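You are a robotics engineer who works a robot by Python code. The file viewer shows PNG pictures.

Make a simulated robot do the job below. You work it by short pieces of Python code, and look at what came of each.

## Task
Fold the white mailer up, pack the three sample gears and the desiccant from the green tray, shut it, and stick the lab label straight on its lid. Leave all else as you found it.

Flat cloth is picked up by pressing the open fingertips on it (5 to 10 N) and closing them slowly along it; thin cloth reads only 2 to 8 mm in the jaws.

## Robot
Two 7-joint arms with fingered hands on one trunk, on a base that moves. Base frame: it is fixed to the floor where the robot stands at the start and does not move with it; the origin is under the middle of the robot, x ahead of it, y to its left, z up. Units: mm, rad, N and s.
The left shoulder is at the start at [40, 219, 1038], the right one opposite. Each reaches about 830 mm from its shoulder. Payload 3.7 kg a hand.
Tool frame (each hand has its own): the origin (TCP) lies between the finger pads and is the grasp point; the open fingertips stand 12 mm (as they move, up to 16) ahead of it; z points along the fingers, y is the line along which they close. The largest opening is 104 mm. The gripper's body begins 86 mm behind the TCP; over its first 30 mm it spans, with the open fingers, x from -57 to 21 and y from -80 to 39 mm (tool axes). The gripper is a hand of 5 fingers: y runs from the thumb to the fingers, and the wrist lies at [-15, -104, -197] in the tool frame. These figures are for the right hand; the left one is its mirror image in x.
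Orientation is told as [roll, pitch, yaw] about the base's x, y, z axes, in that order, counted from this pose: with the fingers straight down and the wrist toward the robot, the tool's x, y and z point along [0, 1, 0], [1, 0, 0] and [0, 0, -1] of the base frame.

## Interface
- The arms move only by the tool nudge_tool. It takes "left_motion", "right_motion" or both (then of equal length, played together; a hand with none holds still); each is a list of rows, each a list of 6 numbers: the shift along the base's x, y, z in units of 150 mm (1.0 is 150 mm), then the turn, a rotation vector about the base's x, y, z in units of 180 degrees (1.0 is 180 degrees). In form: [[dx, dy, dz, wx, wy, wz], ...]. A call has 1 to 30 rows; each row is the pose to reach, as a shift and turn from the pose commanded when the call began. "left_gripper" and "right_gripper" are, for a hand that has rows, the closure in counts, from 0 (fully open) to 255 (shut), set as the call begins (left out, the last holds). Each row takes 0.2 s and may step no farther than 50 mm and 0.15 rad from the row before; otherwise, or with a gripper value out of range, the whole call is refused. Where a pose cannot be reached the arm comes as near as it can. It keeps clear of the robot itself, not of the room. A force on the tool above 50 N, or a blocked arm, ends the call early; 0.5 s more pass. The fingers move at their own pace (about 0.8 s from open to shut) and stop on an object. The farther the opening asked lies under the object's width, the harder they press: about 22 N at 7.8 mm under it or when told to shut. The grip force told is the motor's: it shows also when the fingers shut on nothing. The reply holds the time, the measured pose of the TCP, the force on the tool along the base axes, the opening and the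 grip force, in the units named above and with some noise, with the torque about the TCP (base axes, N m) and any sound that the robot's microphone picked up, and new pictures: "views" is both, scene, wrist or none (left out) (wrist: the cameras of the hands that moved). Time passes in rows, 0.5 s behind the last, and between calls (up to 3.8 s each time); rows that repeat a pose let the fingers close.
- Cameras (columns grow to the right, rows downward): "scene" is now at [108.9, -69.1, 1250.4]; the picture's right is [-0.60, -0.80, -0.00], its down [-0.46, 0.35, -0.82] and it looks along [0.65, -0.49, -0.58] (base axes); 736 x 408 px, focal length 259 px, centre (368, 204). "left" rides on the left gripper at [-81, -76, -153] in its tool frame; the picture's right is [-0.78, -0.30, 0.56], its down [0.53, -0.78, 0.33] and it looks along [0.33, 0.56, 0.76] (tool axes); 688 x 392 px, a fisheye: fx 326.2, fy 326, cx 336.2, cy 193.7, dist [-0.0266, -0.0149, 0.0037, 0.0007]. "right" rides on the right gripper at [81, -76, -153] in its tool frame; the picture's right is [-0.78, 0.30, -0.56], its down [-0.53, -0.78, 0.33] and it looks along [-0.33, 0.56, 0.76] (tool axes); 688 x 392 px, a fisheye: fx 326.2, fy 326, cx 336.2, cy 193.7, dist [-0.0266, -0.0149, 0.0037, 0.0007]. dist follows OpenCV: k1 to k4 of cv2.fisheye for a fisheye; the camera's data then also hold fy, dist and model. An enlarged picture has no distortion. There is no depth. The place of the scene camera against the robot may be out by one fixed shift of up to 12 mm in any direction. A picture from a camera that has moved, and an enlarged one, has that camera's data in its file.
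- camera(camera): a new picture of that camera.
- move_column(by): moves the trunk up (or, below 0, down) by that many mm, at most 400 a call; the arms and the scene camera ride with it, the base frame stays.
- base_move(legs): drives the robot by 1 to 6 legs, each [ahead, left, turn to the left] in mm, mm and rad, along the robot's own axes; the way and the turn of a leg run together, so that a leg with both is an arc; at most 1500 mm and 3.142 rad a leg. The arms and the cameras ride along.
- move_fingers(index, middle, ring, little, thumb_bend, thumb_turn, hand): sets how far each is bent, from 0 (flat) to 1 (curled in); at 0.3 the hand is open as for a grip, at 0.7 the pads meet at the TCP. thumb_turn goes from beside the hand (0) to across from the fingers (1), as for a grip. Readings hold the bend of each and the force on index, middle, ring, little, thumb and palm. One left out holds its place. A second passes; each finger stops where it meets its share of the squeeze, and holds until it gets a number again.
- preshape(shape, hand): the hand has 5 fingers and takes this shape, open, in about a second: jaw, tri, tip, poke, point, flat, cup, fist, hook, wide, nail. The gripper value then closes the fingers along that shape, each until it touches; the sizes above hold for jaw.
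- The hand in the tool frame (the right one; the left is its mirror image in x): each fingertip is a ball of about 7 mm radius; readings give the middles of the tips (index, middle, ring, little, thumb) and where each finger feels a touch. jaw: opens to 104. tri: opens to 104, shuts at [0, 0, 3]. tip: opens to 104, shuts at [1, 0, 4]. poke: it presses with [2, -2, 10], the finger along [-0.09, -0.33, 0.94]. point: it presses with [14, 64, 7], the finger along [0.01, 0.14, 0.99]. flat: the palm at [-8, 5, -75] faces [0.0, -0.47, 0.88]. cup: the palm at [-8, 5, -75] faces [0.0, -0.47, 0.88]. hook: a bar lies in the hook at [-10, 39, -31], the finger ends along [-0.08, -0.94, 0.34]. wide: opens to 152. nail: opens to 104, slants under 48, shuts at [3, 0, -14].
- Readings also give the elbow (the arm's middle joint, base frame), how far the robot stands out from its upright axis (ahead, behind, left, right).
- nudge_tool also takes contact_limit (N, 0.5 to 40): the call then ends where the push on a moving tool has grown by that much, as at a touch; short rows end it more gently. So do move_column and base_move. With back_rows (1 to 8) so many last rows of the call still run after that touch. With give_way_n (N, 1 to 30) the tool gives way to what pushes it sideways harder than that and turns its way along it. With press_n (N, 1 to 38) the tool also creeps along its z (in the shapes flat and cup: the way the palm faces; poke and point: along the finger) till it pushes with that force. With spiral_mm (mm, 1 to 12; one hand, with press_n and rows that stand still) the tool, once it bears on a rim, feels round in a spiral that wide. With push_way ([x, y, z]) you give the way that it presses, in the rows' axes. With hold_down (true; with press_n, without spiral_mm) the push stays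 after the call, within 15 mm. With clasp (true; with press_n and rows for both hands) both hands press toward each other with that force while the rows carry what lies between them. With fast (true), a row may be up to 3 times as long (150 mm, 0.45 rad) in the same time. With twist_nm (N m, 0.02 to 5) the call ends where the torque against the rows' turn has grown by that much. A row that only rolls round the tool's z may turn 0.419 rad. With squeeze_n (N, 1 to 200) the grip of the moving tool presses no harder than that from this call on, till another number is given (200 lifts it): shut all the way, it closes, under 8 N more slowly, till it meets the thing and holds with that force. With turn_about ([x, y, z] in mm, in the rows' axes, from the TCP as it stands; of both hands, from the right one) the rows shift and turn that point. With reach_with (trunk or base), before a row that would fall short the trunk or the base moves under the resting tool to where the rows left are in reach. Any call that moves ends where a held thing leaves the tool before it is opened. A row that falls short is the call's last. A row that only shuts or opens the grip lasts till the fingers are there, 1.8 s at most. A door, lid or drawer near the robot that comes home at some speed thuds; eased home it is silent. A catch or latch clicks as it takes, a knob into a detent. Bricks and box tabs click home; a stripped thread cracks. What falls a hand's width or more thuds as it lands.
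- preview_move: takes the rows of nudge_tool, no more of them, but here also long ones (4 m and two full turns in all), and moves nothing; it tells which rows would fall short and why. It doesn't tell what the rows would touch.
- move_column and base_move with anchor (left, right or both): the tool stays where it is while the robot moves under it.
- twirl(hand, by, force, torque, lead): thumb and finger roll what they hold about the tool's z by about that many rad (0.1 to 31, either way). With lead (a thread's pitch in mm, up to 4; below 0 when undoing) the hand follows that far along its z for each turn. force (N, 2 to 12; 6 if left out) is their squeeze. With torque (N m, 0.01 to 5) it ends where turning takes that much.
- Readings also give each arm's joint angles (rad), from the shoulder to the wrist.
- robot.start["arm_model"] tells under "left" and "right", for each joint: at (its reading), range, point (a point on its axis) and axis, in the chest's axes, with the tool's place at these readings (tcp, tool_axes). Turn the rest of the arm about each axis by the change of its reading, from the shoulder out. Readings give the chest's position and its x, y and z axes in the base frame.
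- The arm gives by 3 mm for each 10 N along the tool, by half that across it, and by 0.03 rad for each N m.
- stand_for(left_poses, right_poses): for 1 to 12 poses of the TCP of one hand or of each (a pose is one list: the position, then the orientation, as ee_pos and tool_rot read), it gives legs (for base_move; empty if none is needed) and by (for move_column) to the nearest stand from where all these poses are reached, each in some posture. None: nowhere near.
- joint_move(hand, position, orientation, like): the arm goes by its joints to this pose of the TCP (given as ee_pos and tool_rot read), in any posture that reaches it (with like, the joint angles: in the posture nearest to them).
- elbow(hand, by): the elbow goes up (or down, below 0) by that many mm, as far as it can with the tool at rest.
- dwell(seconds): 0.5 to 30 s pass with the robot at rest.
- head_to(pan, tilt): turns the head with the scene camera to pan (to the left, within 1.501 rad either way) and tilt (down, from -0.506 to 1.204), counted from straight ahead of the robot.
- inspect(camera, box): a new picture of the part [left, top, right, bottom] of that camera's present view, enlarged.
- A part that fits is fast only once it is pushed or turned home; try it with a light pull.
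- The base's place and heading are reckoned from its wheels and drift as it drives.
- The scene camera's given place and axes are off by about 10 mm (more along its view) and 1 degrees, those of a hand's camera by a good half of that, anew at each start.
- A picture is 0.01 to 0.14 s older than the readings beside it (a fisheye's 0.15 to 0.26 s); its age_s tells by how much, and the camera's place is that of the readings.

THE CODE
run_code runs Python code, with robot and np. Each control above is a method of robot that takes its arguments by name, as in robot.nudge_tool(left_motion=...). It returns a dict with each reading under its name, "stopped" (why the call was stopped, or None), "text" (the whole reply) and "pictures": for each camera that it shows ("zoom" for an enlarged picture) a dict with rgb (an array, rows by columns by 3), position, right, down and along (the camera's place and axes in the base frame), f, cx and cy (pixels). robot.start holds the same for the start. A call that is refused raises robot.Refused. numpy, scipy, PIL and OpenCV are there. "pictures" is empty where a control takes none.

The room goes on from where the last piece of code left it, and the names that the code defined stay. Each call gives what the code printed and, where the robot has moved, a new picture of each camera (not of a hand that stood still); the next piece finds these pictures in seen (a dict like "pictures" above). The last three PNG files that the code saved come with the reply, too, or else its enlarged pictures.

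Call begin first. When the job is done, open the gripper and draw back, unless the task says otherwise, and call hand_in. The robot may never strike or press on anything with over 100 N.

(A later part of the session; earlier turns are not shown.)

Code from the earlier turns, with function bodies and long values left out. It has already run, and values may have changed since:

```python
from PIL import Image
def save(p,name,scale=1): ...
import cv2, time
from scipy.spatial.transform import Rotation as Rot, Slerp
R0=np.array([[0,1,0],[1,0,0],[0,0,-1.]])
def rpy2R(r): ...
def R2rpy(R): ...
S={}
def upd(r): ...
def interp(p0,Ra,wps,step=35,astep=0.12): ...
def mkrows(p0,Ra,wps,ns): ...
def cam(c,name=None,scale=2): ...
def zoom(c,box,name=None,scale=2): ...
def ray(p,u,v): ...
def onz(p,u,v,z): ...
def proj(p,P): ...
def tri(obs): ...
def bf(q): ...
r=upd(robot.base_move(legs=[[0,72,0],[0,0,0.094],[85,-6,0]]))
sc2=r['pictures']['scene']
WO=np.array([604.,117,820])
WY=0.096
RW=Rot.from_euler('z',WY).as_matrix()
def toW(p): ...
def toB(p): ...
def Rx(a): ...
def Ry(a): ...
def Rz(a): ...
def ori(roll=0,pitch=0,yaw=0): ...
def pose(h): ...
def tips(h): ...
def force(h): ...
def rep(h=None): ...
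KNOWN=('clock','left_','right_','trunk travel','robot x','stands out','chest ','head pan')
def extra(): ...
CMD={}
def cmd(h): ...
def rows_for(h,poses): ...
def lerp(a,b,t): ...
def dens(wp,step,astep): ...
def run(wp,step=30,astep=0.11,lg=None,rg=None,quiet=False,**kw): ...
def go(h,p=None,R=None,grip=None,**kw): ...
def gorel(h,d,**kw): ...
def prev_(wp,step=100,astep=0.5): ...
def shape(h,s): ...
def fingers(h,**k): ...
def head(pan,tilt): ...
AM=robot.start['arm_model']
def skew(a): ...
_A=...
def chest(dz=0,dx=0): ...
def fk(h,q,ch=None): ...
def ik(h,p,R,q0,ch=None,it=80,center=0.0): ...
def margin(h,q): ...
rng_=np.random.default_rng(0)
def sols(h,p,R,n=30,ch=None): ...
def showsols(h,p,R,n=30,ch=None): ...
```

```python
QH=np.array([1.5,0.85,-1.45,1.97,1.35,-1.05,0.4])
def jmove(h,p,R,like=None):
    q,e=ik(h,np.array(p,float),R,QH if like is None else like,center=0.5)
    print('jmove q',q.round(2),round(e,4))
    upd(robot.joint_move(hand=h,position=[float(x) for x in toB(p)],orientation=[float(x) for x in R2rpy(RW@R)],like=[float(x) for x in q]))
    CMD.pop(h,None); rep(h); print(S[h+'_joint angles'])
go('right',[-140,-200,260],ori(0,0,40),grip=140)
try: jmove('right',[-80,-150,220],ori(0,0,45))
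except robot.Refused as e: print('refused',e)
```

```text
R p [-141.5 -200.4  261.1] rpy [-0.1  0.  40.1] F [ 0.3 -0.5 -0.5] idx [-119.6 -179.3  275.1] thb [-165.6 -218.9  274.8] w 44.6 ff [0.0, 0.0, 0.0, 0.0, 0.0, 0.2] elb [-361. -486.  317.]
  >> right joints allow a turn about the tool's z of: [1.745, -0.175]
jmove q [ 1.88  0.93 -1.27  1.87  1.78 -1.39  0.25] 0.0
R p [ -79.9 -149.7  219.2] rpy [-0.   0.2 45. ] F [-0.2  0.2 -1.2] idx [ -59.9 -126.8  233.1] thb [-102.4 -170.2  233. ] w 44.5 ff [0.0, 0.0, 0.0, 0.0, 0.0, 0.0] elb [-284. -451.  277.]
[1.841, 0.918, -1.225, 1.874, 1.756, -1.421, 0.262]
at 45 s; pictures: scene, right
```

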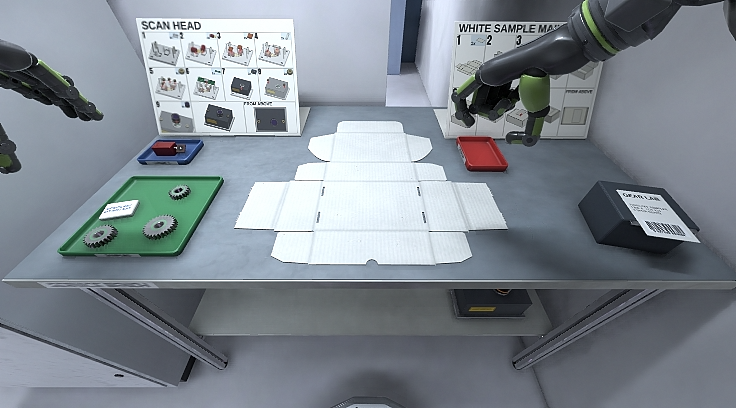

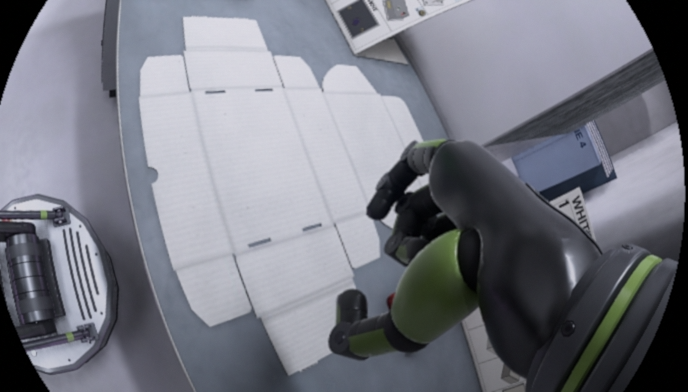

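```python
go('right',[-130,-20,215],ori(0,0,90))
p=head(0,0.45)
def projW(p,P): return proj(p,np.array([toB(q) for q in np.atleast_2d(P)]))
uv=projW(p,pose('right')[0])[0];print(uv)
box=[int(uv[0]-110),int(uv[1]-135),int(uv[0]+170),int(uv[1]+25)]
ims=[];shp={}
def snap(name):
    z=zoom('scene',box); im=z['rgb'].copy()
    for t in projW(z,tips('right')): cv2.circle(im,(int(t[0]),int(t[1])),2,(255,0,0),-1)
    cv2.putText(im,name,(10,30),0,1,(255,255,0),2);ims.append(im);shp[name]=(z,tips('right'),pose('right'))
snap('nail140')
for s in['point','poke','flat','hook','tip']:
    shape('right',s);snap(s)
shape('right','jaw');snap('jaw');go('right',grip=255);snap('jawshut');go('right',grip=0)
Image.fromarray(np.vstack([np.hstack(ims[0:2]),np.hstack(ims[2:4])])).save('a.png')
Image.fromarray(np.vstack([np.hstack(ims[4:6]),np.hstack(ims[6:8])])).save('b.png')
```

```text
R p [-131.1  -20.3  217. ] rpy [ 0.2 -0.2 89.8] F [ 0.  -0.7  0.4] idx [-132.9    9.9  231.1] thb [-132.5  -50.8  230.6] w 44.5 ff [0.1, 0.1, 0.0, 0.0, 0.1, 0.0] elb [-208. -366.  273.]
  >> right joints allow a turn about the tool's z of: [3.84, -1.745]
[390.638 279.391]
point [0.28, 0.98, 0.98, 0.95, 0.98, 0.56] [[13.7, 64.8, -0.9], [-10.2, -6.7, -55.3], [-25.4, -10.3, -59.2], [-37.1, -10.6, -60.1], [19.2, 32.6, -26.6]]
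poke [0.63, 0.89, 0.93, 0.93, 0.0, 0.09] [[0.7, 9.8, 5.0], [-8.7, -2.9, -41.2], [-25.1, -6.7, -51.6], [-37.0, -7.9, -55.8], [35.7, 38.9, -29.8]]
flat [0.02, 0.03, 0.05, 0.17, 0.34, 0.24] [[10.5, 95.0, -22.5], [-13.1, 103.4, -15.5], [-33.3, 93.2, -18.7], [-55.6, 65.0, -26.0], [44.4, 54.3, -44.5]]
hook [0.56, 0.48, 0.54, 0.6, 0.76, 0.19] [[8.3, 36.9, -14.2], [-10.4, 40.4, -7.9], [-27.7, 33.8, -14.1], [-46.7, 27.6, -28.1], [48.3, 50.4, -41.8]]
tip [0.31, 0.92, 0.92, 0.93, 0.35, 0.92] [[0.6, 57.0, 2.6], [-8.6, -2.4, -44.9], [-24.4, -6.4, -51.9], [-38.3, -7.4, -57.0], [5.8, -55.3, 2.7]]
jaw [0.31, 0.34, 0.33, 0.39, 0.3, 0.97] [[6.5, 58.9, 2.5], [-11.5, 53.8, 3.5], [-28.2, 54.8, 1.6], [-43.3, 49.3, -15.2], [-0.2, -60.0, 2.1]]
R p [-130.9  -20.1  216.9] rpy [ 0.3 -0.1 89.8] F [-0.6  0.5  0.4] idx [-137.3  -16.1  212.4] thb [-131.1  -26.5  214.4] w 0.0 ff [0.0, 0.1, 0.0, 0.1, 0.1, 0.0] elb [-208. -366.  273.]
  >> right joints allow a turn about the tool's z of: [3.84, -1.745]
R p [-130.9  -20.1  216.9] rpy [ 0.3 -0.1 89.8] F [-0.3 -1.3  0.1] idx [-137.    38.3  213.9] thb [-131.4  -79.5  214.5] w 98.7 ff [0.1, 0.1, 0.0, 0.0, 0.0, 0.1] elb [-208. -366.  273.]
  >> right joints allow a turn about the tool's z of: [3.84, -1.745]
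at 65 s; pictures: scene, right, a.png, b.png
```

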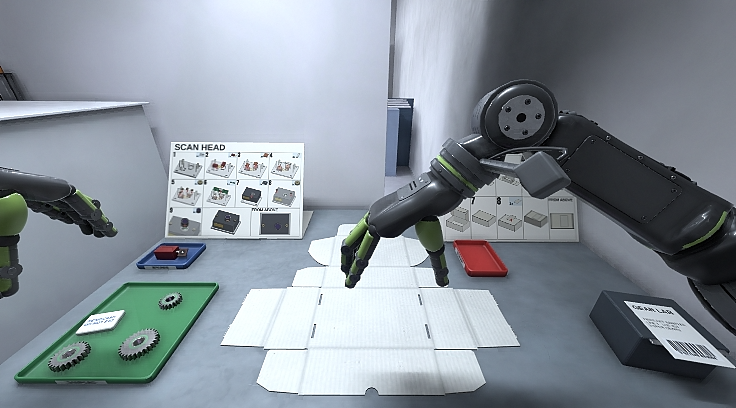

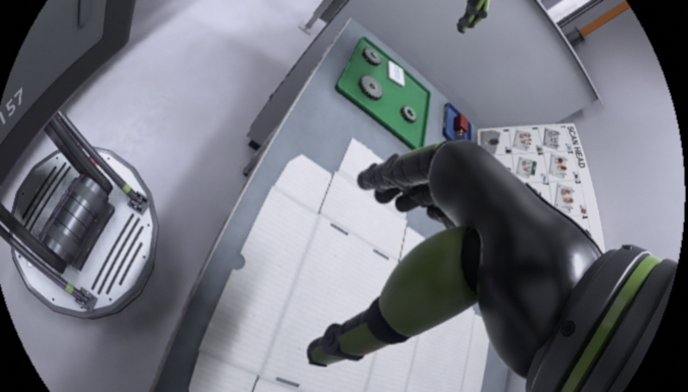

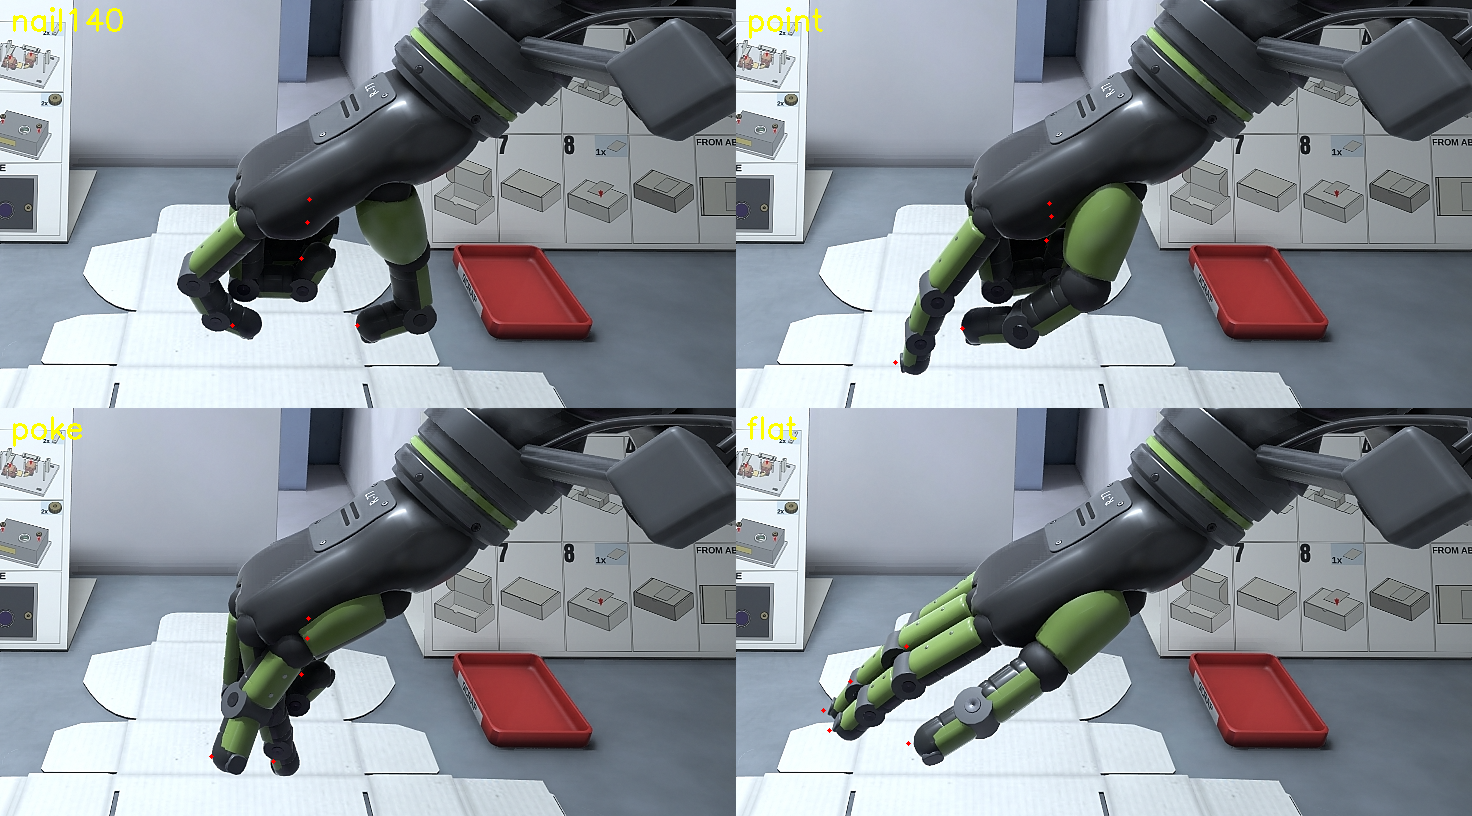

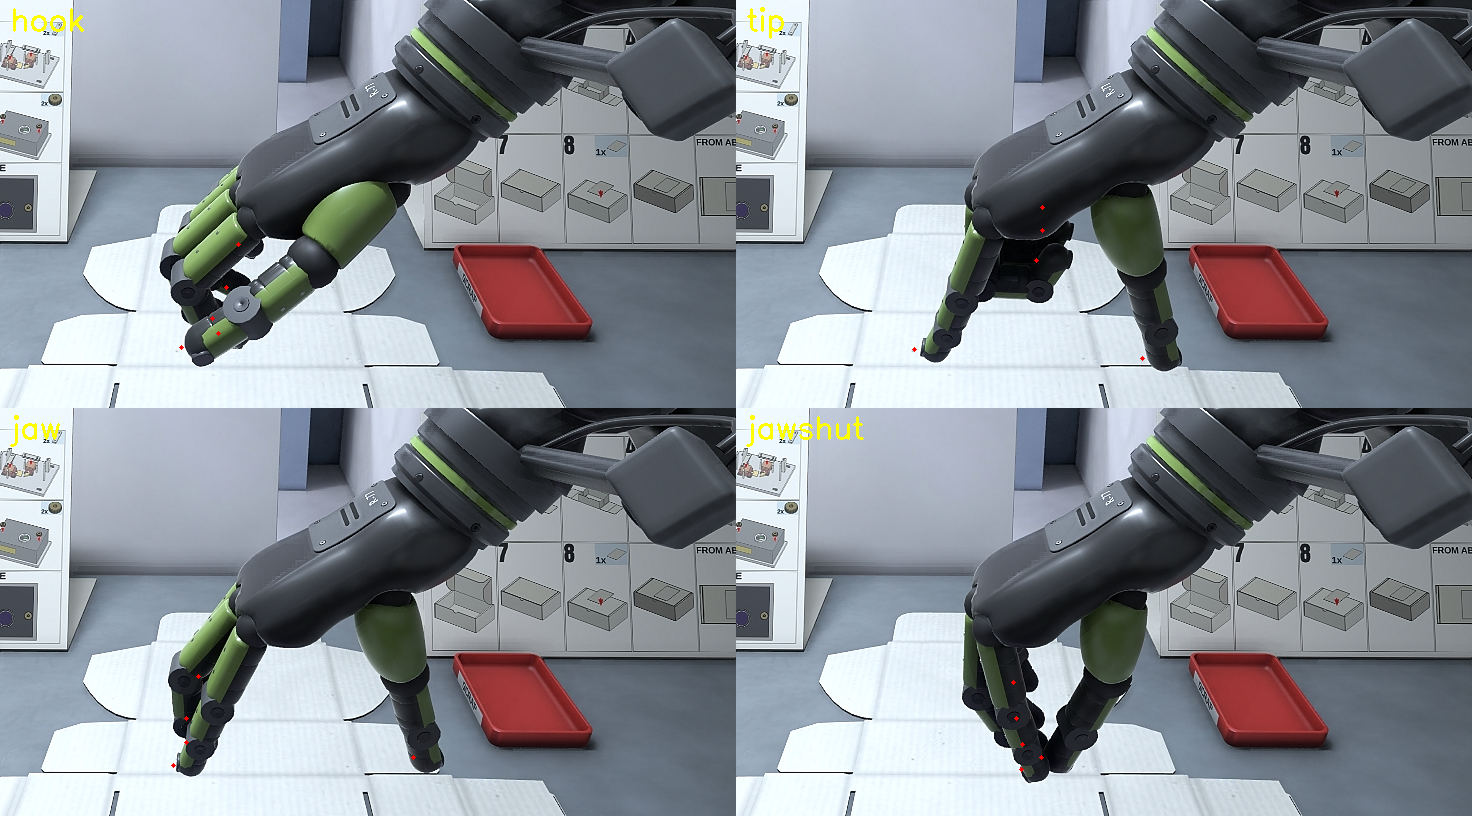

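```python
CAL=[]
def grab(c):
    p=cam(c); p=dict(p); p['cam']=c; return p
shape('right','point');shape('left','point')
for P,o in [([-100,-60,150],(0,0,80)),([-60,-120,120],(0,10,45)),([-150,-100,160],(0,0,10)),([0,-150,130],(0,20,75)),([-120,-30,200],(-15,15,40)),([-100,-200,110],(15,-15,60))]:
    go('right',P,ori(*o),quiet=True); upd(robot.dwell(seconds=0.5)); CAL.append(grab('right'))
go('right',[-120,-330,220],ori(0,0,30))
for P,o in [([-100,200,150],(0,0,-40)),([-100,60,150],(0,0,-80)),([-60,120,120],(0,10,-45)),([-150,100,160],(0,0,-10)),([0,150,130],(0,20,-75)),([-120,30,200],(15,15,-40)),([-100,200,110],(-15,-15,-60))]:
    go('left',P,ori(*o),quiet=True); upd(robot.dwell(seconds=0.5)); CAL.append(grab('left'))
go('left',[-120,340,220],ori(0,0,-30))
for pan,tilt in[(0,0.5),(0.4,0.8),(-0.4,0.8),(0,1.0),(0,0.8)]:
    head(pan,tilt); CAL.append(grab('scene'))
z=dict(zoom('scene',[225,110,515,275]));z['cam']='scene';z['parent']=CAL[-1];CAL.append(z)
th=[cv2.resize(p['rgb'],(344,196)) for p in CAL[:16]]
Image.fromarray(np.vstack([np.hstack(th[i:i+4]) for i in range(0,16,4)])).save('a.png')
```

```text
point [0.28, 0.97, 0.97, 0.96, 0.98, 0.59] [[12.6, 59.0, 1.7], [-9.5, -8.2, -52.5], [-25.1, -10.1, -59.4], [-36.0, -11.0, -59.7], [19.2, 32.5, -25.7]]
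point [0.27, 0.96, 0.98, 0.95, 0.97, 0.58] [[-14.5, 64.8, -0.8], [10.3, -8.2, -51.6], [24.9, -11.6, -59.0], [37.6, -10.9, -60.1], [-18.6, 33.7, -27.5]]
R p [-119.4 -330.   220.1] rpy [ 0.2 -0.6 29.9] F [-0.3 -0.5  1. ] idx [ -74.6 -288.8  217.6] thb [-101.2 -300.5  247.6] w 0.0 ff [0.1, 0.1, 0.1, 0.0, 0.0, 0.1] elb [-401. -518.  242.]
  >> right joints allow a turn about the tool's z of: [2.793, -1.92]
L p [-121.   340.1  219.9] rpy [ -0.4  -0.1 -29.6] F [-0.3  0.  -0.1] idx [-73.9 298.  220.1] thb [-102.5  309.1  246.8] w 0.0 ff [0.1, 0.0, 0.0, 0.0, 0.0, 0.0] elb [-407.  532.  246.]
  >> left joints allow a turn about the tool's z of: [1.92, -2.793]
at 112 s; pictures: scene, right, left, a.png
```

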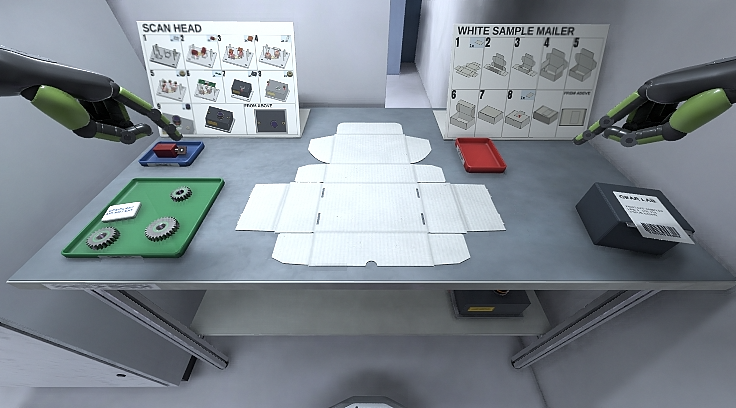

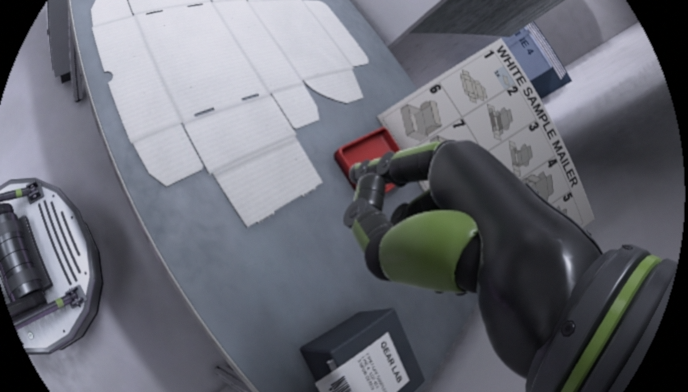

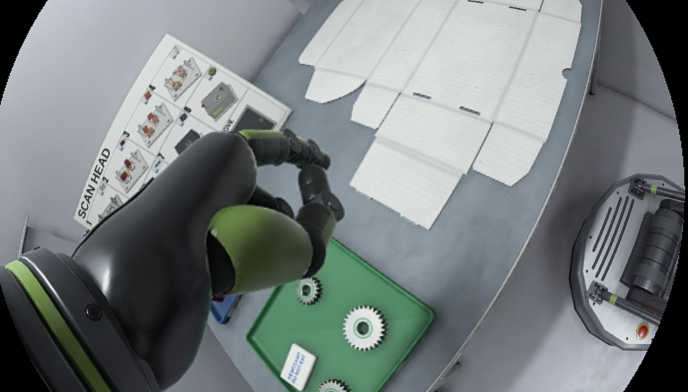

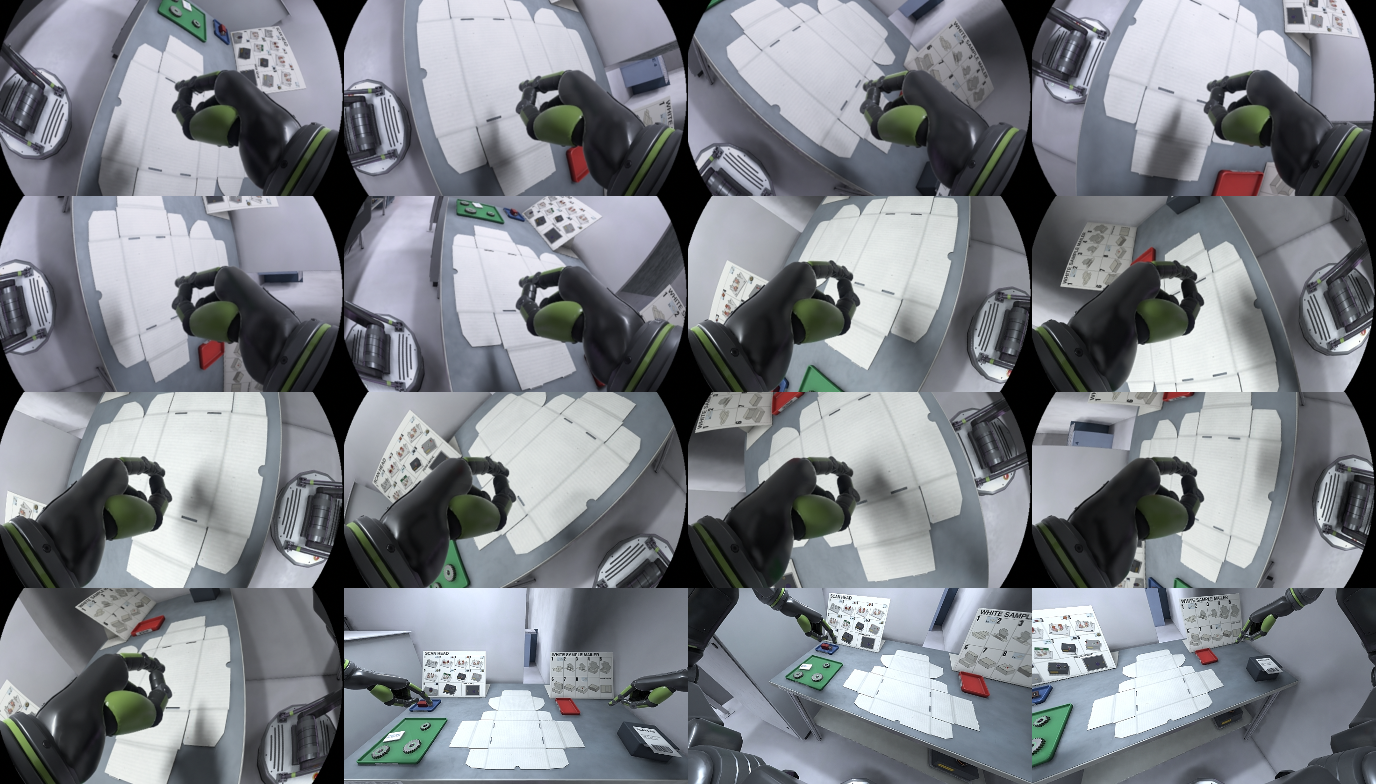

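```python
from scipy.optimize import least_squares
print({k:v for k,v in CAL[-1].items() if k not in('rgb','parent')}); print({k:v for k,v in CAL[-2].items() if k!='rgb'})
COR={'scene':np.zeros(9),'left':np.zeros(9),'right':np.zeros(9)}
def axes(p): return np.array([p['right'],p['down'],p['along']],float).T
def fix(p,cor=None):
    """returns camera in W frame with corrections"""
    k=(cor or COR)[p['cam']]; Ap=axes(p.get('parent',p)); 
    dR=Ap@Rot.from_rotvec(k[:3]).as_matrix()@np.linalg.inv(Ap)
    A=RW.T@dR@axes(p); q=dict(p)
    q['position']=toW(np.array(p['position'])+Ap@k[3:6])+k[6:9]; q['right'],q['down'],q['along']=A.T
    return q
def ortho(q,z=3,xr=(-200,400),yr=(-320,320),s=1.5):
    xs=np.arange(xr[1],xr[0],-1/s);ys=np.arange(yr[1],yr[0],-1/s)
    X,Y=np.meshgrid(xs,ys,indexing='ij');uv=proj(q,np.c_[X.ravel(),Y.ravel(),np.full(X.size,z)]).astype(np.float32)
    return cv2.remap(q['rgb'],uv[:,0].reshape(X.shape),uv[:,1].reshape(X.shape),cv2.INTER_CUBIC)
def o2w(u,v,z=3,xr=(-200,400),yr=(-320,320),s=1.5): return np.array([xr[1]-v/s,yr[1]-u/s,z])
def w2o(P,xr=(-200,400),yr=(-320,320),s=1.5): return np.array([(yr[1]-P[1])*s,(xr[1]-P[0])*s])
ref=ortho(fix(CAL[-1]),z=0)
Image.fromarray(ref).save('a.png')
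Image.fromarray(ortho(fix(CAL[4]),z=0)).save('b.png')
Image.fromarray(ortho(fix(CAL[11]),z=0)).save('c.png')
```

```text
{'position': array([ 203.1,   84.9, 1236.9]), 'right': array([ 0.097, -0.995,  0.   ]), 'down': array([-0.715, -0.07 , -0.696]), 'along': array([ 0.692,  0.068, -0.718]), 'f': 641.0, 'cx': 363.1, 'cy': 232.4, 'age_s': 0.027, 'cam': 'scene'}
{'position': array([ 203.1,   84.9, 1236.9]), 'right': array([ 0.097, -0.995,  0.   ]), 'down': array([-0.715, -0.07 , -0.696]), 'along': array([ 0.692,  0.068, -0.718]), 'f': 259.2, 'cx': 368.0, 'cy': 204.0, 'age_s': 0.027, 'cam': 'scene'}
at 112 s; pictures: a.png, b.png, c.png
```

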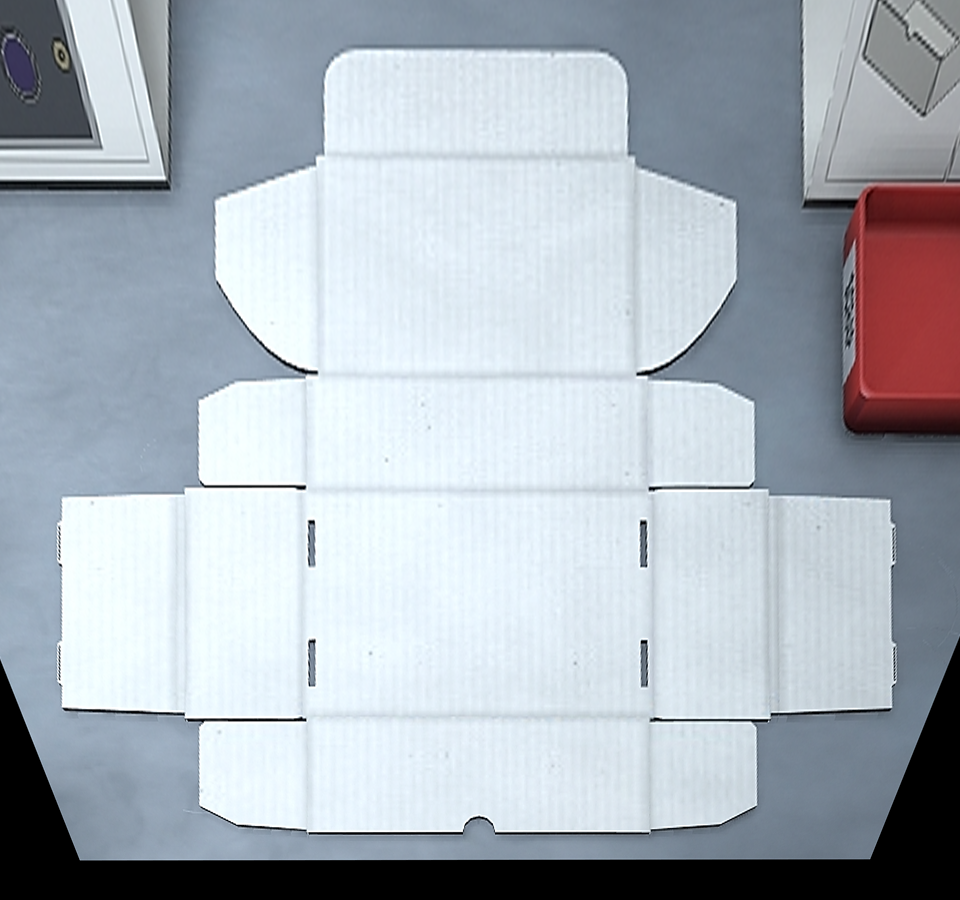

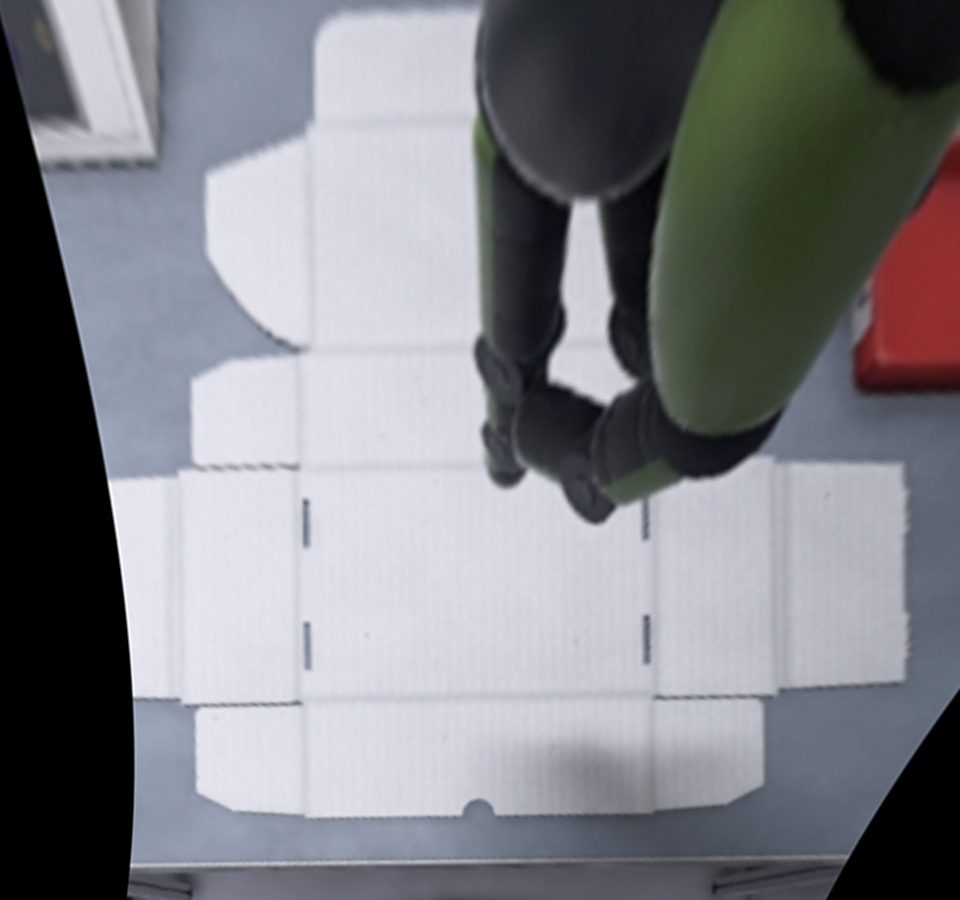

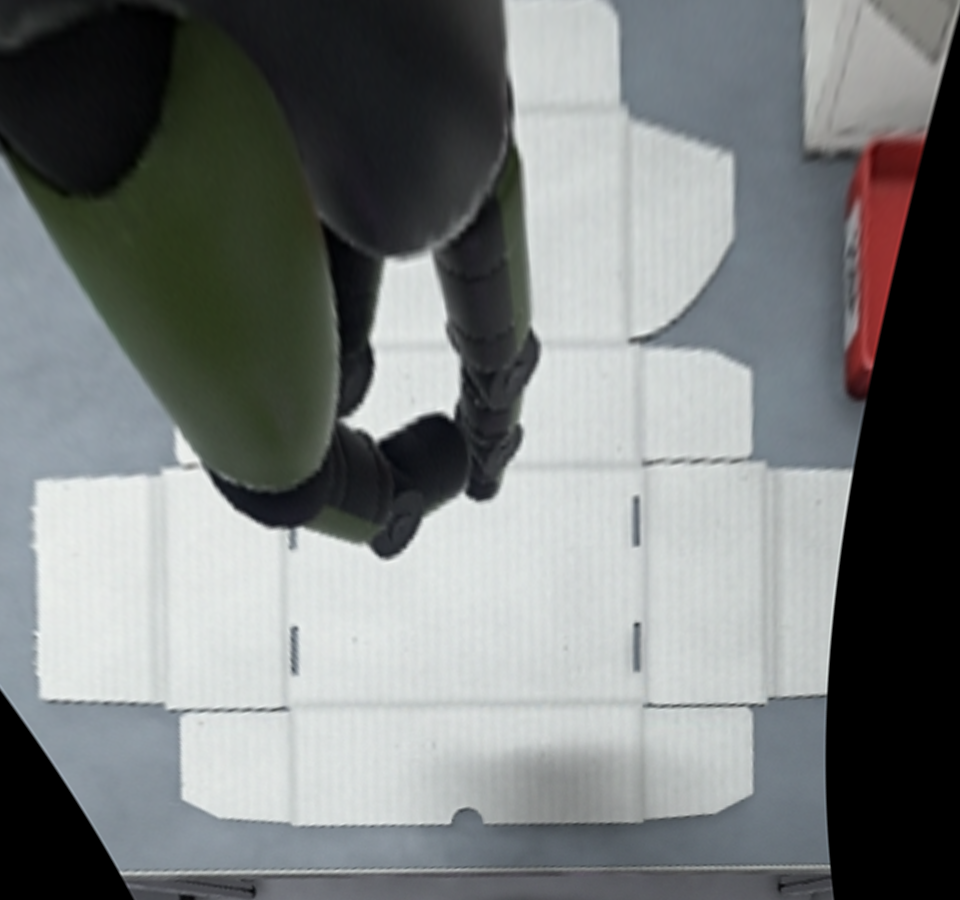

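```python
def tipoff(h,i=0): return np.array(S[h+'_fingertips'][i],float)
def gotip(h,P,R=None,i=0,off=None,**kw):
    R=cmd(h)[1] if R is None else R
    return go(h,np.array(P,float)-R@(tipoff(h,i) if off is None else np.array(off)),R,**kw)
for h,P,yaw in[('right',[-125,-260,45],20),('left',[-125,270,45],-20)]:
    gotip(h,P,ori(0,0,yaw))
    gorel(h,[0,0,-50],step=3,contact_limit=2.5)
    upd(robot.dwell(seconds=0.5));rep(h)
    gorel(h,[0,0,30])
```

```text
R p [-177.9 -291.7   46.7] rpy [-0.1 -0.2 20.3] F [0.3 0.1 0.6] idx [-126.9 -258.5   43.8] thb [-155.  -265.4   73.9] w 0.0 ff [0.0, 0.0, 0.0, 0.0, 0.0, 0.0] elb [-499. -529.  232.]
  >> right joints allow a turn about the tool's z of: [0.175, -3.665]
R p [-175.6 -293.     7. ] rpy [-0.1 -0.1 19.8] F [ 1.3 -0.   0.3] idx [-121.7 -258.2    9.3] thb [-152.4 -267.    34.1] w 95.9 ff [0.0, 0.0, 0.0, 0.1, 0.0, 0.0] elb [-495. -527.  231.]
STOPPED stopped in row 16 (right hand): the force on the tool changed by as much as was asked; the commanded pose now lies on the row's line, as far along as the tool got
  >> right joints allow a turn about the tool's z of: [0.175, -3.665]
  >> stopped in row 16 (right hand): the force on the tool changed by as much as was asked; the commanded pose now lies on the row's line, as far along as the tool got
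R p [-175.5 -293.1    7.3] rpy [-0.2 -0.1 19.8] F [-0.6 -0.8 -0.7] idx [-121.  -258.1    7.4] thb [-152.3 -267.    34.4] w 95.9 ff [0.1, 0.0, 0.0, 0.1, 0.0, 0.0] elb [-492. -530.  232.]
R p [-175.1 -292.6   38.1] rpy [-0.2 -0.1 19.9] F [0.  0.  0.4] idx [-120.7 -257.4   38.2] thb [-152.  -266.4   65.2] w 95.9 ff [0.0, 0.0, 0.0, 0.0, 0.1, 0.1] elb [-496. -529.  232.]
  >> right joints allow a turn about the tool's z of: [0.175, -3.665]
L p [-181.   303.9   44.3] rpy [ -0.4  -0.1 -19.9] F [ 0.2 -0.5  0.1] idx [-127.5  270.4   44.5] thb [-157.7  276.6   71.2] w 0.0 ff [0.1, 0.0, 0.1, 0.0, 0.0, 0.0] elb [-498.  543.  232.]
  >> left joints allow a turn about the tool's z of: [3.665, -0.175]
L p [-180.9  301.6    6. ] rpy [ -0.4  -0.2 -19.9] F [-0.8  1.3  1.4] idx [-127.5  268.     6.3] thb [-157.6  274.3   33. ] w 0.0 ff [1.3, 0.1, 0.0, 0.0, 0.0, 0.0] elb [-497.  541.  227.]
STOPPED stopped in row 15 (left hand): the force on the tool changed by as much as was asked; the commanded pose now lies on the row's line, as far along as the tool got
  >> left_touch: [[-14.1, 61.7, 6.1], -, -, -, -]
  >> left joints allow a turn about the tool's z of: [3.665, -0.175]
  >> stopped in row 15 (left hand): the force on the tool changed by as much as was asked; the commanded pose now lies on the row's line, as far along as the tool got
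L p [-180.9  301.6    6.1] rpy [ -0.4  -0.2 -19.9] F [0.4 0.4 2. ] idx [-127.5  268.     6.4] thb [-157.6  274.3   33.1] w 0.0 ff [1.2, 0.1, 0.0, 0.0, 0.1, 0.0] elb [-497.  541.  227.]
  >> left_touch: [[-13.8, 62.7, 5.9], -, -, -, -]
L p [-177.9  302.6   35.3] rpy [ -0.4  -0.1 -19.9] F [-0.9 -0.3 -0.7] idx [-124.4  269.1   35.5] thb [-154.6  275.3   62.2] w 0.0 ff [0.0, 0.0, 0.0, 0.1, 0.0, 0.0] elb [-492.  544.  232.]
  >> left joints allow a turn about the tool's z of: [3.665, -0.175]
at 126 s; pictures: scene, right, left
```

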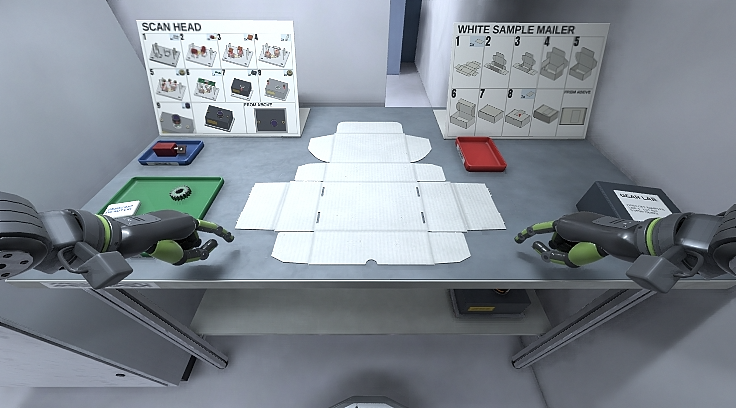

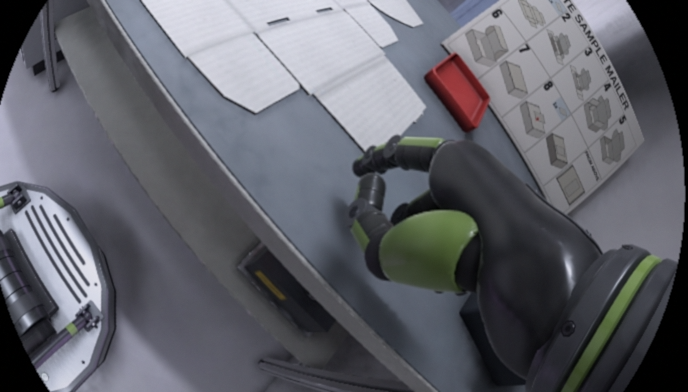

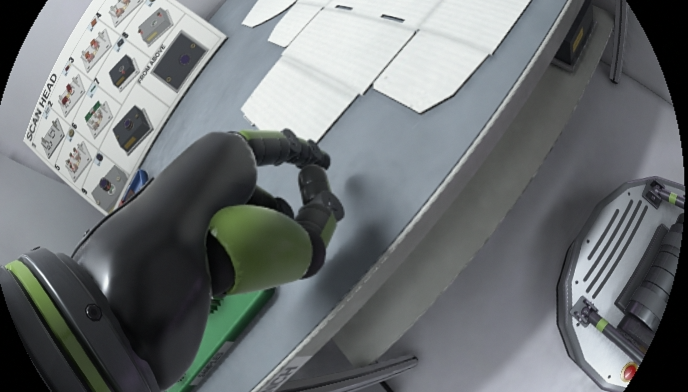

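```python
F0=[(312,543),(312,662),(644,543),(644,662),(479,822),(62,708),(62,497),(891,708),(890,499),(200,805),(757,805),(237,824),(720,824),(199,400),(755,402),(235,383),(718,385),(216,200),(737,202),(185,718),(770,718),(185,489),(768,490),(335,57),(618,58),(317,160),(634,160),(305,375),(650,375),(307,717),(650,717)]
FP=np.array([o2w(u,v,2.5) for u,v in F0])
def gray(im): return cv2.GaussianBlur(im.astype(np.float32).mean(2),(0,0),1.5)
refq=CAL[-1];refpix=proj(fix(refq),FP*[1,1,0])
def collect(search,thr):
    OB=[];rq=fix(refq);G0=gray(ortho(rq,2.5));P0=[onz(rq,u,v,2.5) for u,v in refpix]
    for ci,p in enumerate(CAL):
        q=fix(p);G=gray(ortho(q,2.5))
        for fi,P in enumerate(P0):
            u,v=w2o(P);ui,vi=int(round(u)),int(round(v));a=24
            if min(ui,vi)-a-search<0 or ui+a+search>=G.shape[1] or vi+a+search>=G.shape[0]:continue
            T=G0[vi-a:vi+a+1,ui-a:ui+a+1];Wn=G[vi-a-search:vi+a+search+1,ui-a-search:ui+a+search+1]
            M=cv2.matchTemplate(Wn,T,cv2.TM_CCOEFF_NORMED);j,i=np.unravel_index(M.argmax(),M.shape)
            if M[j,i]<thr or j in(0,2*search) or i in(0,2*search):continue
            di=0.5*(M[j,i-1]-M[j,i+1])/(M[j,i-1]-2*M[j,i]+M[j,i+1]);dj=0.5*(M[j-1,i]-M[j+1,i])/(M[j-1,i]-2*M[j,i]+M[j+1,i])
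            uv=proj(q,o2w(u+i-search+di,v+j-search+dj,2.5))[0]
            if 8<uv[0]<p['rgb'].shape[1]-8 and 8<uv[1]<p['rgb'].shape[0]-8: OB.append((ci,fi,uv))
    return OB,np.array(P0)
def BA(OB,P0):
    nf=len(P0);by={}
    for ci,fi,uv in OB: by.setdefault(ci,[]).append((fi,uv))
    def unpack(x): return {'scene':x[:9],'left':np.r_[x[9:15],0,0,0],'right':np.r_[x[15:21],0,0,0]},x[21:].reshape(nf,3)
    def res(x):
        cor,P=unpack(x);o=[]
        for ci,l in by.items():
            q=fix(CAL[ci],cor);o.append((proj(q,P[[f for f,_ in l]])-np.array([u for _,u in l])).ravel()*min(1,330/q['f']))
        o.append(np.r_[x[:3]/0.03,x[3:9]/12,x[9:12]/0.02,x[12:15]/8,x[15:18]/0.02,x[18:21]/8])
        w=np.ones(nf)*0.4;w[:4]=5;w[-2:]=3
        o.append((P[:,2]-2.5)*w);o.append(((P-P0)[:,:2]/100).ravel())
        return np.concatenate(o)
    x0=np.r_[COR['scene'],COR['left'][:6],COR['right'][:6],P0.ravel()]
    s=least_squares(res,x0,loss='soft_l1',f_scale=0.7,x_scale='jac');cor,P=unpack(s.x)
    print(len(OB),'median',np.median(np.abs(s.fun[:2*len(OB)])),'90%',np.percentile(np.abs(s.fun[:2*len(OB)]),90));return cor,P
OB,P0=collect(45,0.88);COR,PF=BA(OB,P0)
OB,P0=collect(8,0.88);COR,PF=BA(OB,P0)
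print(COR);print(PF.round(1))
Image.fromarray(ortho(fix(CAL[-1]),z=2.5)).save('a.png')
```

```text
360 median 0.23193084290935073 90% 0.704168715615839
398 median 0.20043440925761047 90% 0.5968570515492218
{'scene': array([  0.004,  -0.004,  -0.011,  -5.983,  -1.616, -11.829,   2.302,   1.431,  -4.519]), 'left': array([-0.008,  0.013, -0.003,  0.154, -0.45 ,  1.28 ,  0.   ,  0.   ,  0.   ]), 'right': array([ 0.011, -0.008,  0.005, -6.871, -1.675, -6.661,  0.   ,  0.   ,  0.   ])}
[[  37.9  123.5    2.5]
 [ -42.6  122.5    2.5]
 [  42.1 -100.2    2.5]
 [ -38.5 -101.1    2.5]
 [-149.1    9.3    3.2]
 [ -76.8  289.3    3.4]
 [  66.1  291.5    3.3]
 [ -67.6 -268.6    2.6]
 [  75.2 -266.9    2.4]
 [-140.7  196.2    3.6]
 [-134.8 -178.     3.2]
 [-153.3  170.6    4.8]
 [-147.9 -153.1    3.1]
 [ 134.3  201.1    2.3]
 [ 139.5 -174.3    2.3]
 [ 146.3  176.6    2.3]
 [ 151.1 -149.2    1.8]
 [ 270.8  191.6    1.9]
 [ 275.2 -160.7    1.9]
 [ -81.7  207.4    3.2]
 [ -75.2 -186.6    2.6]
 [  73.7  209.6    2.6]
 [  80.4 -184.5    1.8]
 [ 369.8  112.5    1.8]
 [ 371.   -78.7    2.5]
 [ 299.7  123.8    1.6]
 [ 302.5  -90.8    1.9]
 [ 152.2  130.1    2.1]
 [ 156.8 -102.9    1.9]
 [ -79.   125.6    2.5]
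 [ -75.5 -105.7    2.5]]
at 126 s; pictures: a.png
```

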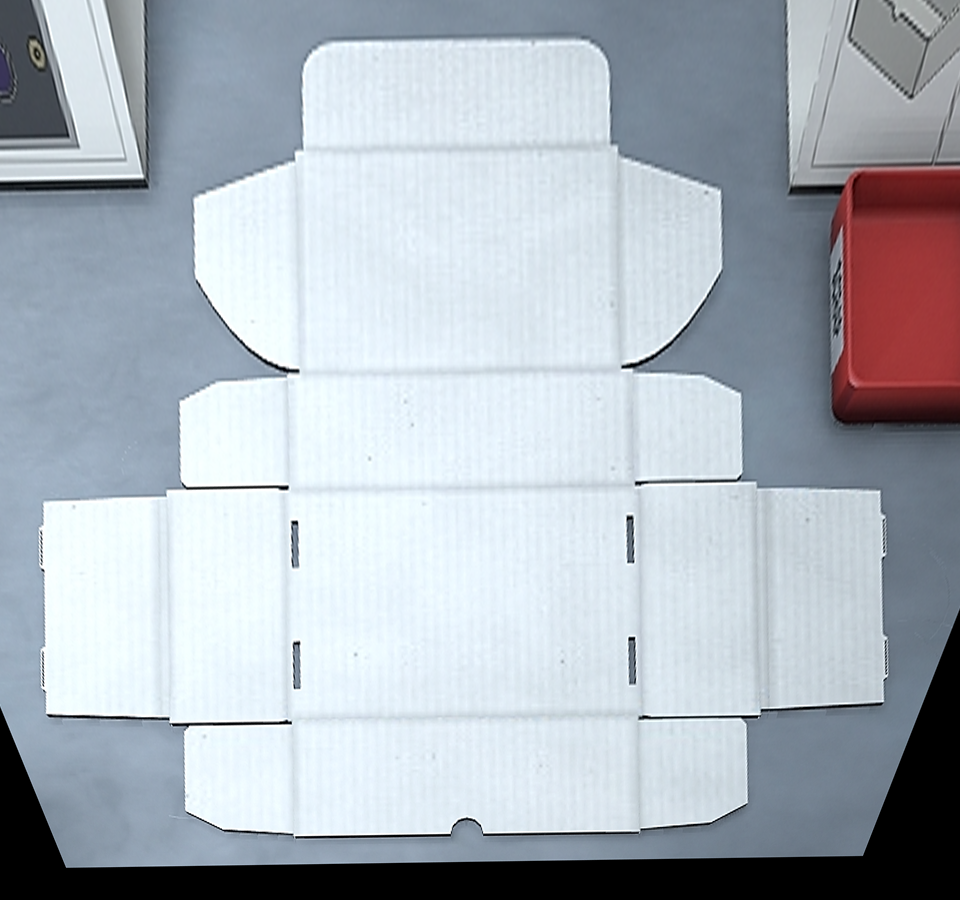

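```python
cc=PF[:4].mean(0); dth=np.arctan2((PF[2]+PF[3]-PF[0]-PF[1])[0],-(PF[2]+PF[3]-PF[0]-PF[1])[1]);print(cc,dth)
WO=toB([cc[0],cc[1],-0.5]);WY+=dth;RW=Rot.from_euler('z',WY).as_matrix();CMD.clear()
BOX=[0.,0.,0.]  # x,y,yaw(deg)
ANG=dict(front=0,back=0,lid=0,tuck=0,wL=0,wR=0,eFL=0,eFR=0,eBL=0,eBR=0,sL=0,sR=0,tL=0,tR=0,iL=0,iR=0)
GE=dict(hx=76.5,hy=117,ey=114,H=77.5,lid=149,wy=105.5,tuck=72,so=80,st=8.5,si=73.5)
def T4(R=np.eye(3),t=(0,0,0)):
    M=np.eye(4);M[:3,:3]=R;M[:3,3]=t;return M
def panels(a=None,box=None):
    a={**ANG,**(a or {})};b=box or BOX;g=GE;hx,hy,ey,H=g['hx'],g['hy'],g['ey'],g['H']
    B=T4(Rz(b[2]),(b[0],b[1],1.5));o={}
    o['base']=(B,[(-hx,-hy),(hx,-hy),(hx,hy),(-hx,hy)])
    Fm=B@T4(t=(-hx,0,0))@T4(Ry(a['front']));o['front']=(Fm,[(0,-ey),(-H,-ey),(-H,-10),(-H+11,0),(-H,10),(-H,ey),(0,ey)])
    Bm=B@T4(t=(hx,0,0))@T4(Ry(-a['back']));o['back']=(Bm,[(0,-ey),(H,-ey),(H,ey),(0,ey)])
    Lm=Bm@T4(t=(H,0,0))@T4(Ry(-a['lid']));wy=g['wy'];o['lid']=(Lm,[(0,-wy),(g['lid'],-wy),(g['lid'],wy),(0,wy)])
    Tm=Lm@T4(t=(g['lid'],0,0))@T4(Ry(-a['tuck']));tk=g['tuck'];o['tuck']=(Tm,[(0,-102),(tk-18,-102),(tk-5,-97),(tk,-84),(tk,84),(tk-5,97),(tk-18,102),(0,102)])
    for s,n in((1,'L'),(-1,'R')):
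        m=lambda l:[(x,s*y) for x,y in l]
        o['eF'+n]=(Fm@T4(t=(0,s*ey,0))@T4(Rx(s*a['eF'+n])),m([(-4,0),(-4,69),(-8,73),(-61,73),(-73,47),(-76,0)]))
        o['eB'+n]=(Bm@T4(t=(0,s*ey,0))@T4(Rx(s*a['eB'+n])),m([(4,0),(4,69),(8,73),(61,73),(73,47),(76,0)]))
        o['w'+n]=(Lm@T4(t=(0,s*wy,0))@T4(Rx(s*a['w'+n])),m([(3,0),(6,14),(16,30),(38,51),(66,70),(119,70),(142,0)]))
        Sm=B@T4(t=(0,s*hy,0))@T4(Rx(s*a['s'+n]));o['s'+n]=(Sm,m([(-77.5,0),(-77.5,g['so']),(77.5,g['so']),(77.5,0)]))
        Um=Sm@T4(t=(0,s*g['so'],0))@T4(Rx(s*a['t'+n]));o['t'+n]=(Um,m([(-74,0),(-74,g['st']),(74,g['st']),(74,0)]))
        Im=Um@T4(t=(0,s*g['st'],0))@T4(Rx(s*a['i'+n]));o['i'+n]=(Im,m([(-74,0),(-71.5,g['si']),(71.5,g['si']),(74,0)]))
    return o
def pt(name,x,y,z=0,a=None,box=None): return (panels(a,box)[name][0]@np.array([x,y,z,1.]))[:3]
def overlay(q,name=None,a=None,box=None,scale=2,only=None,draw=True,zt=1.5):
    im=cv2.resize(q['rgb'],None,fx=scale,fy=scale,interpolation=cv2.INTER_CUBIC)
    if draw:
      for n,(M,poly) in panels(a,box).items():
        if only and n not in only: continue
        P=np.array([(M@np.array([x,y,zt,1.]))[:3] for x,y in poly+[poly[0]]])
        P=np.vstack([np.linspace(P[i],P[i+1],8) for i in range(len(P)-1)])
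        uv=(proj(q,P)+0.5)*scale-0.5
        cv2.polylines(im,[(uv*16).astype(np.int32)],False,(255,0,0),1,cv2.LINE_AA,4)
      if not only or 'base' in only:
        for sx in(-1,1):
          for sy in(-1,1):
            P=np.array([pt('base',sx*x,sy*111.8,1.5,a,box) for x in(24.5,56)]);uv=(proj(q,P)+0.5)*scale-0.5
            cv2.polylines(im,[(uv*16).astype(np.int32)],False,(0,200,255),1,cv2.LINE_AA,4)
    if name: Image.fromarray(im).save(name)
    return im
def look(c='scene',box=None,at=None,half=120):
    p=grab(c)
    if at is not None:
        u,v=proj(fix(p),at)[0];Hh,Ww=p['rgb'].shape[:2];hh=half*Hh/Ww
        u=np.clip(u,half,Ww-half);v=np.clip(v,hh,Hh-hh)
        box=[int(u-half),int(v-hh),int(u+half),int(v+hh)]
    if box is None: return fix(p)
    z=dict(zoom(c,box));z['cam']=c;z['parent']=p;return fix(z)
overlay(fix(CAL[-1]),'a.png');
q=look('scene');print(onz(q,20,281,0),onz(q,368,281,0),onz(q,720,281,0))
```

```text
[-0.272 11.197  2.507] 0.018634755323376856
[-184.448  612.311    0.   ] [-186.782    6.872    0.   ] [-189.176 -614.399    0.   ]
at 126 s; pictures: a.png
```

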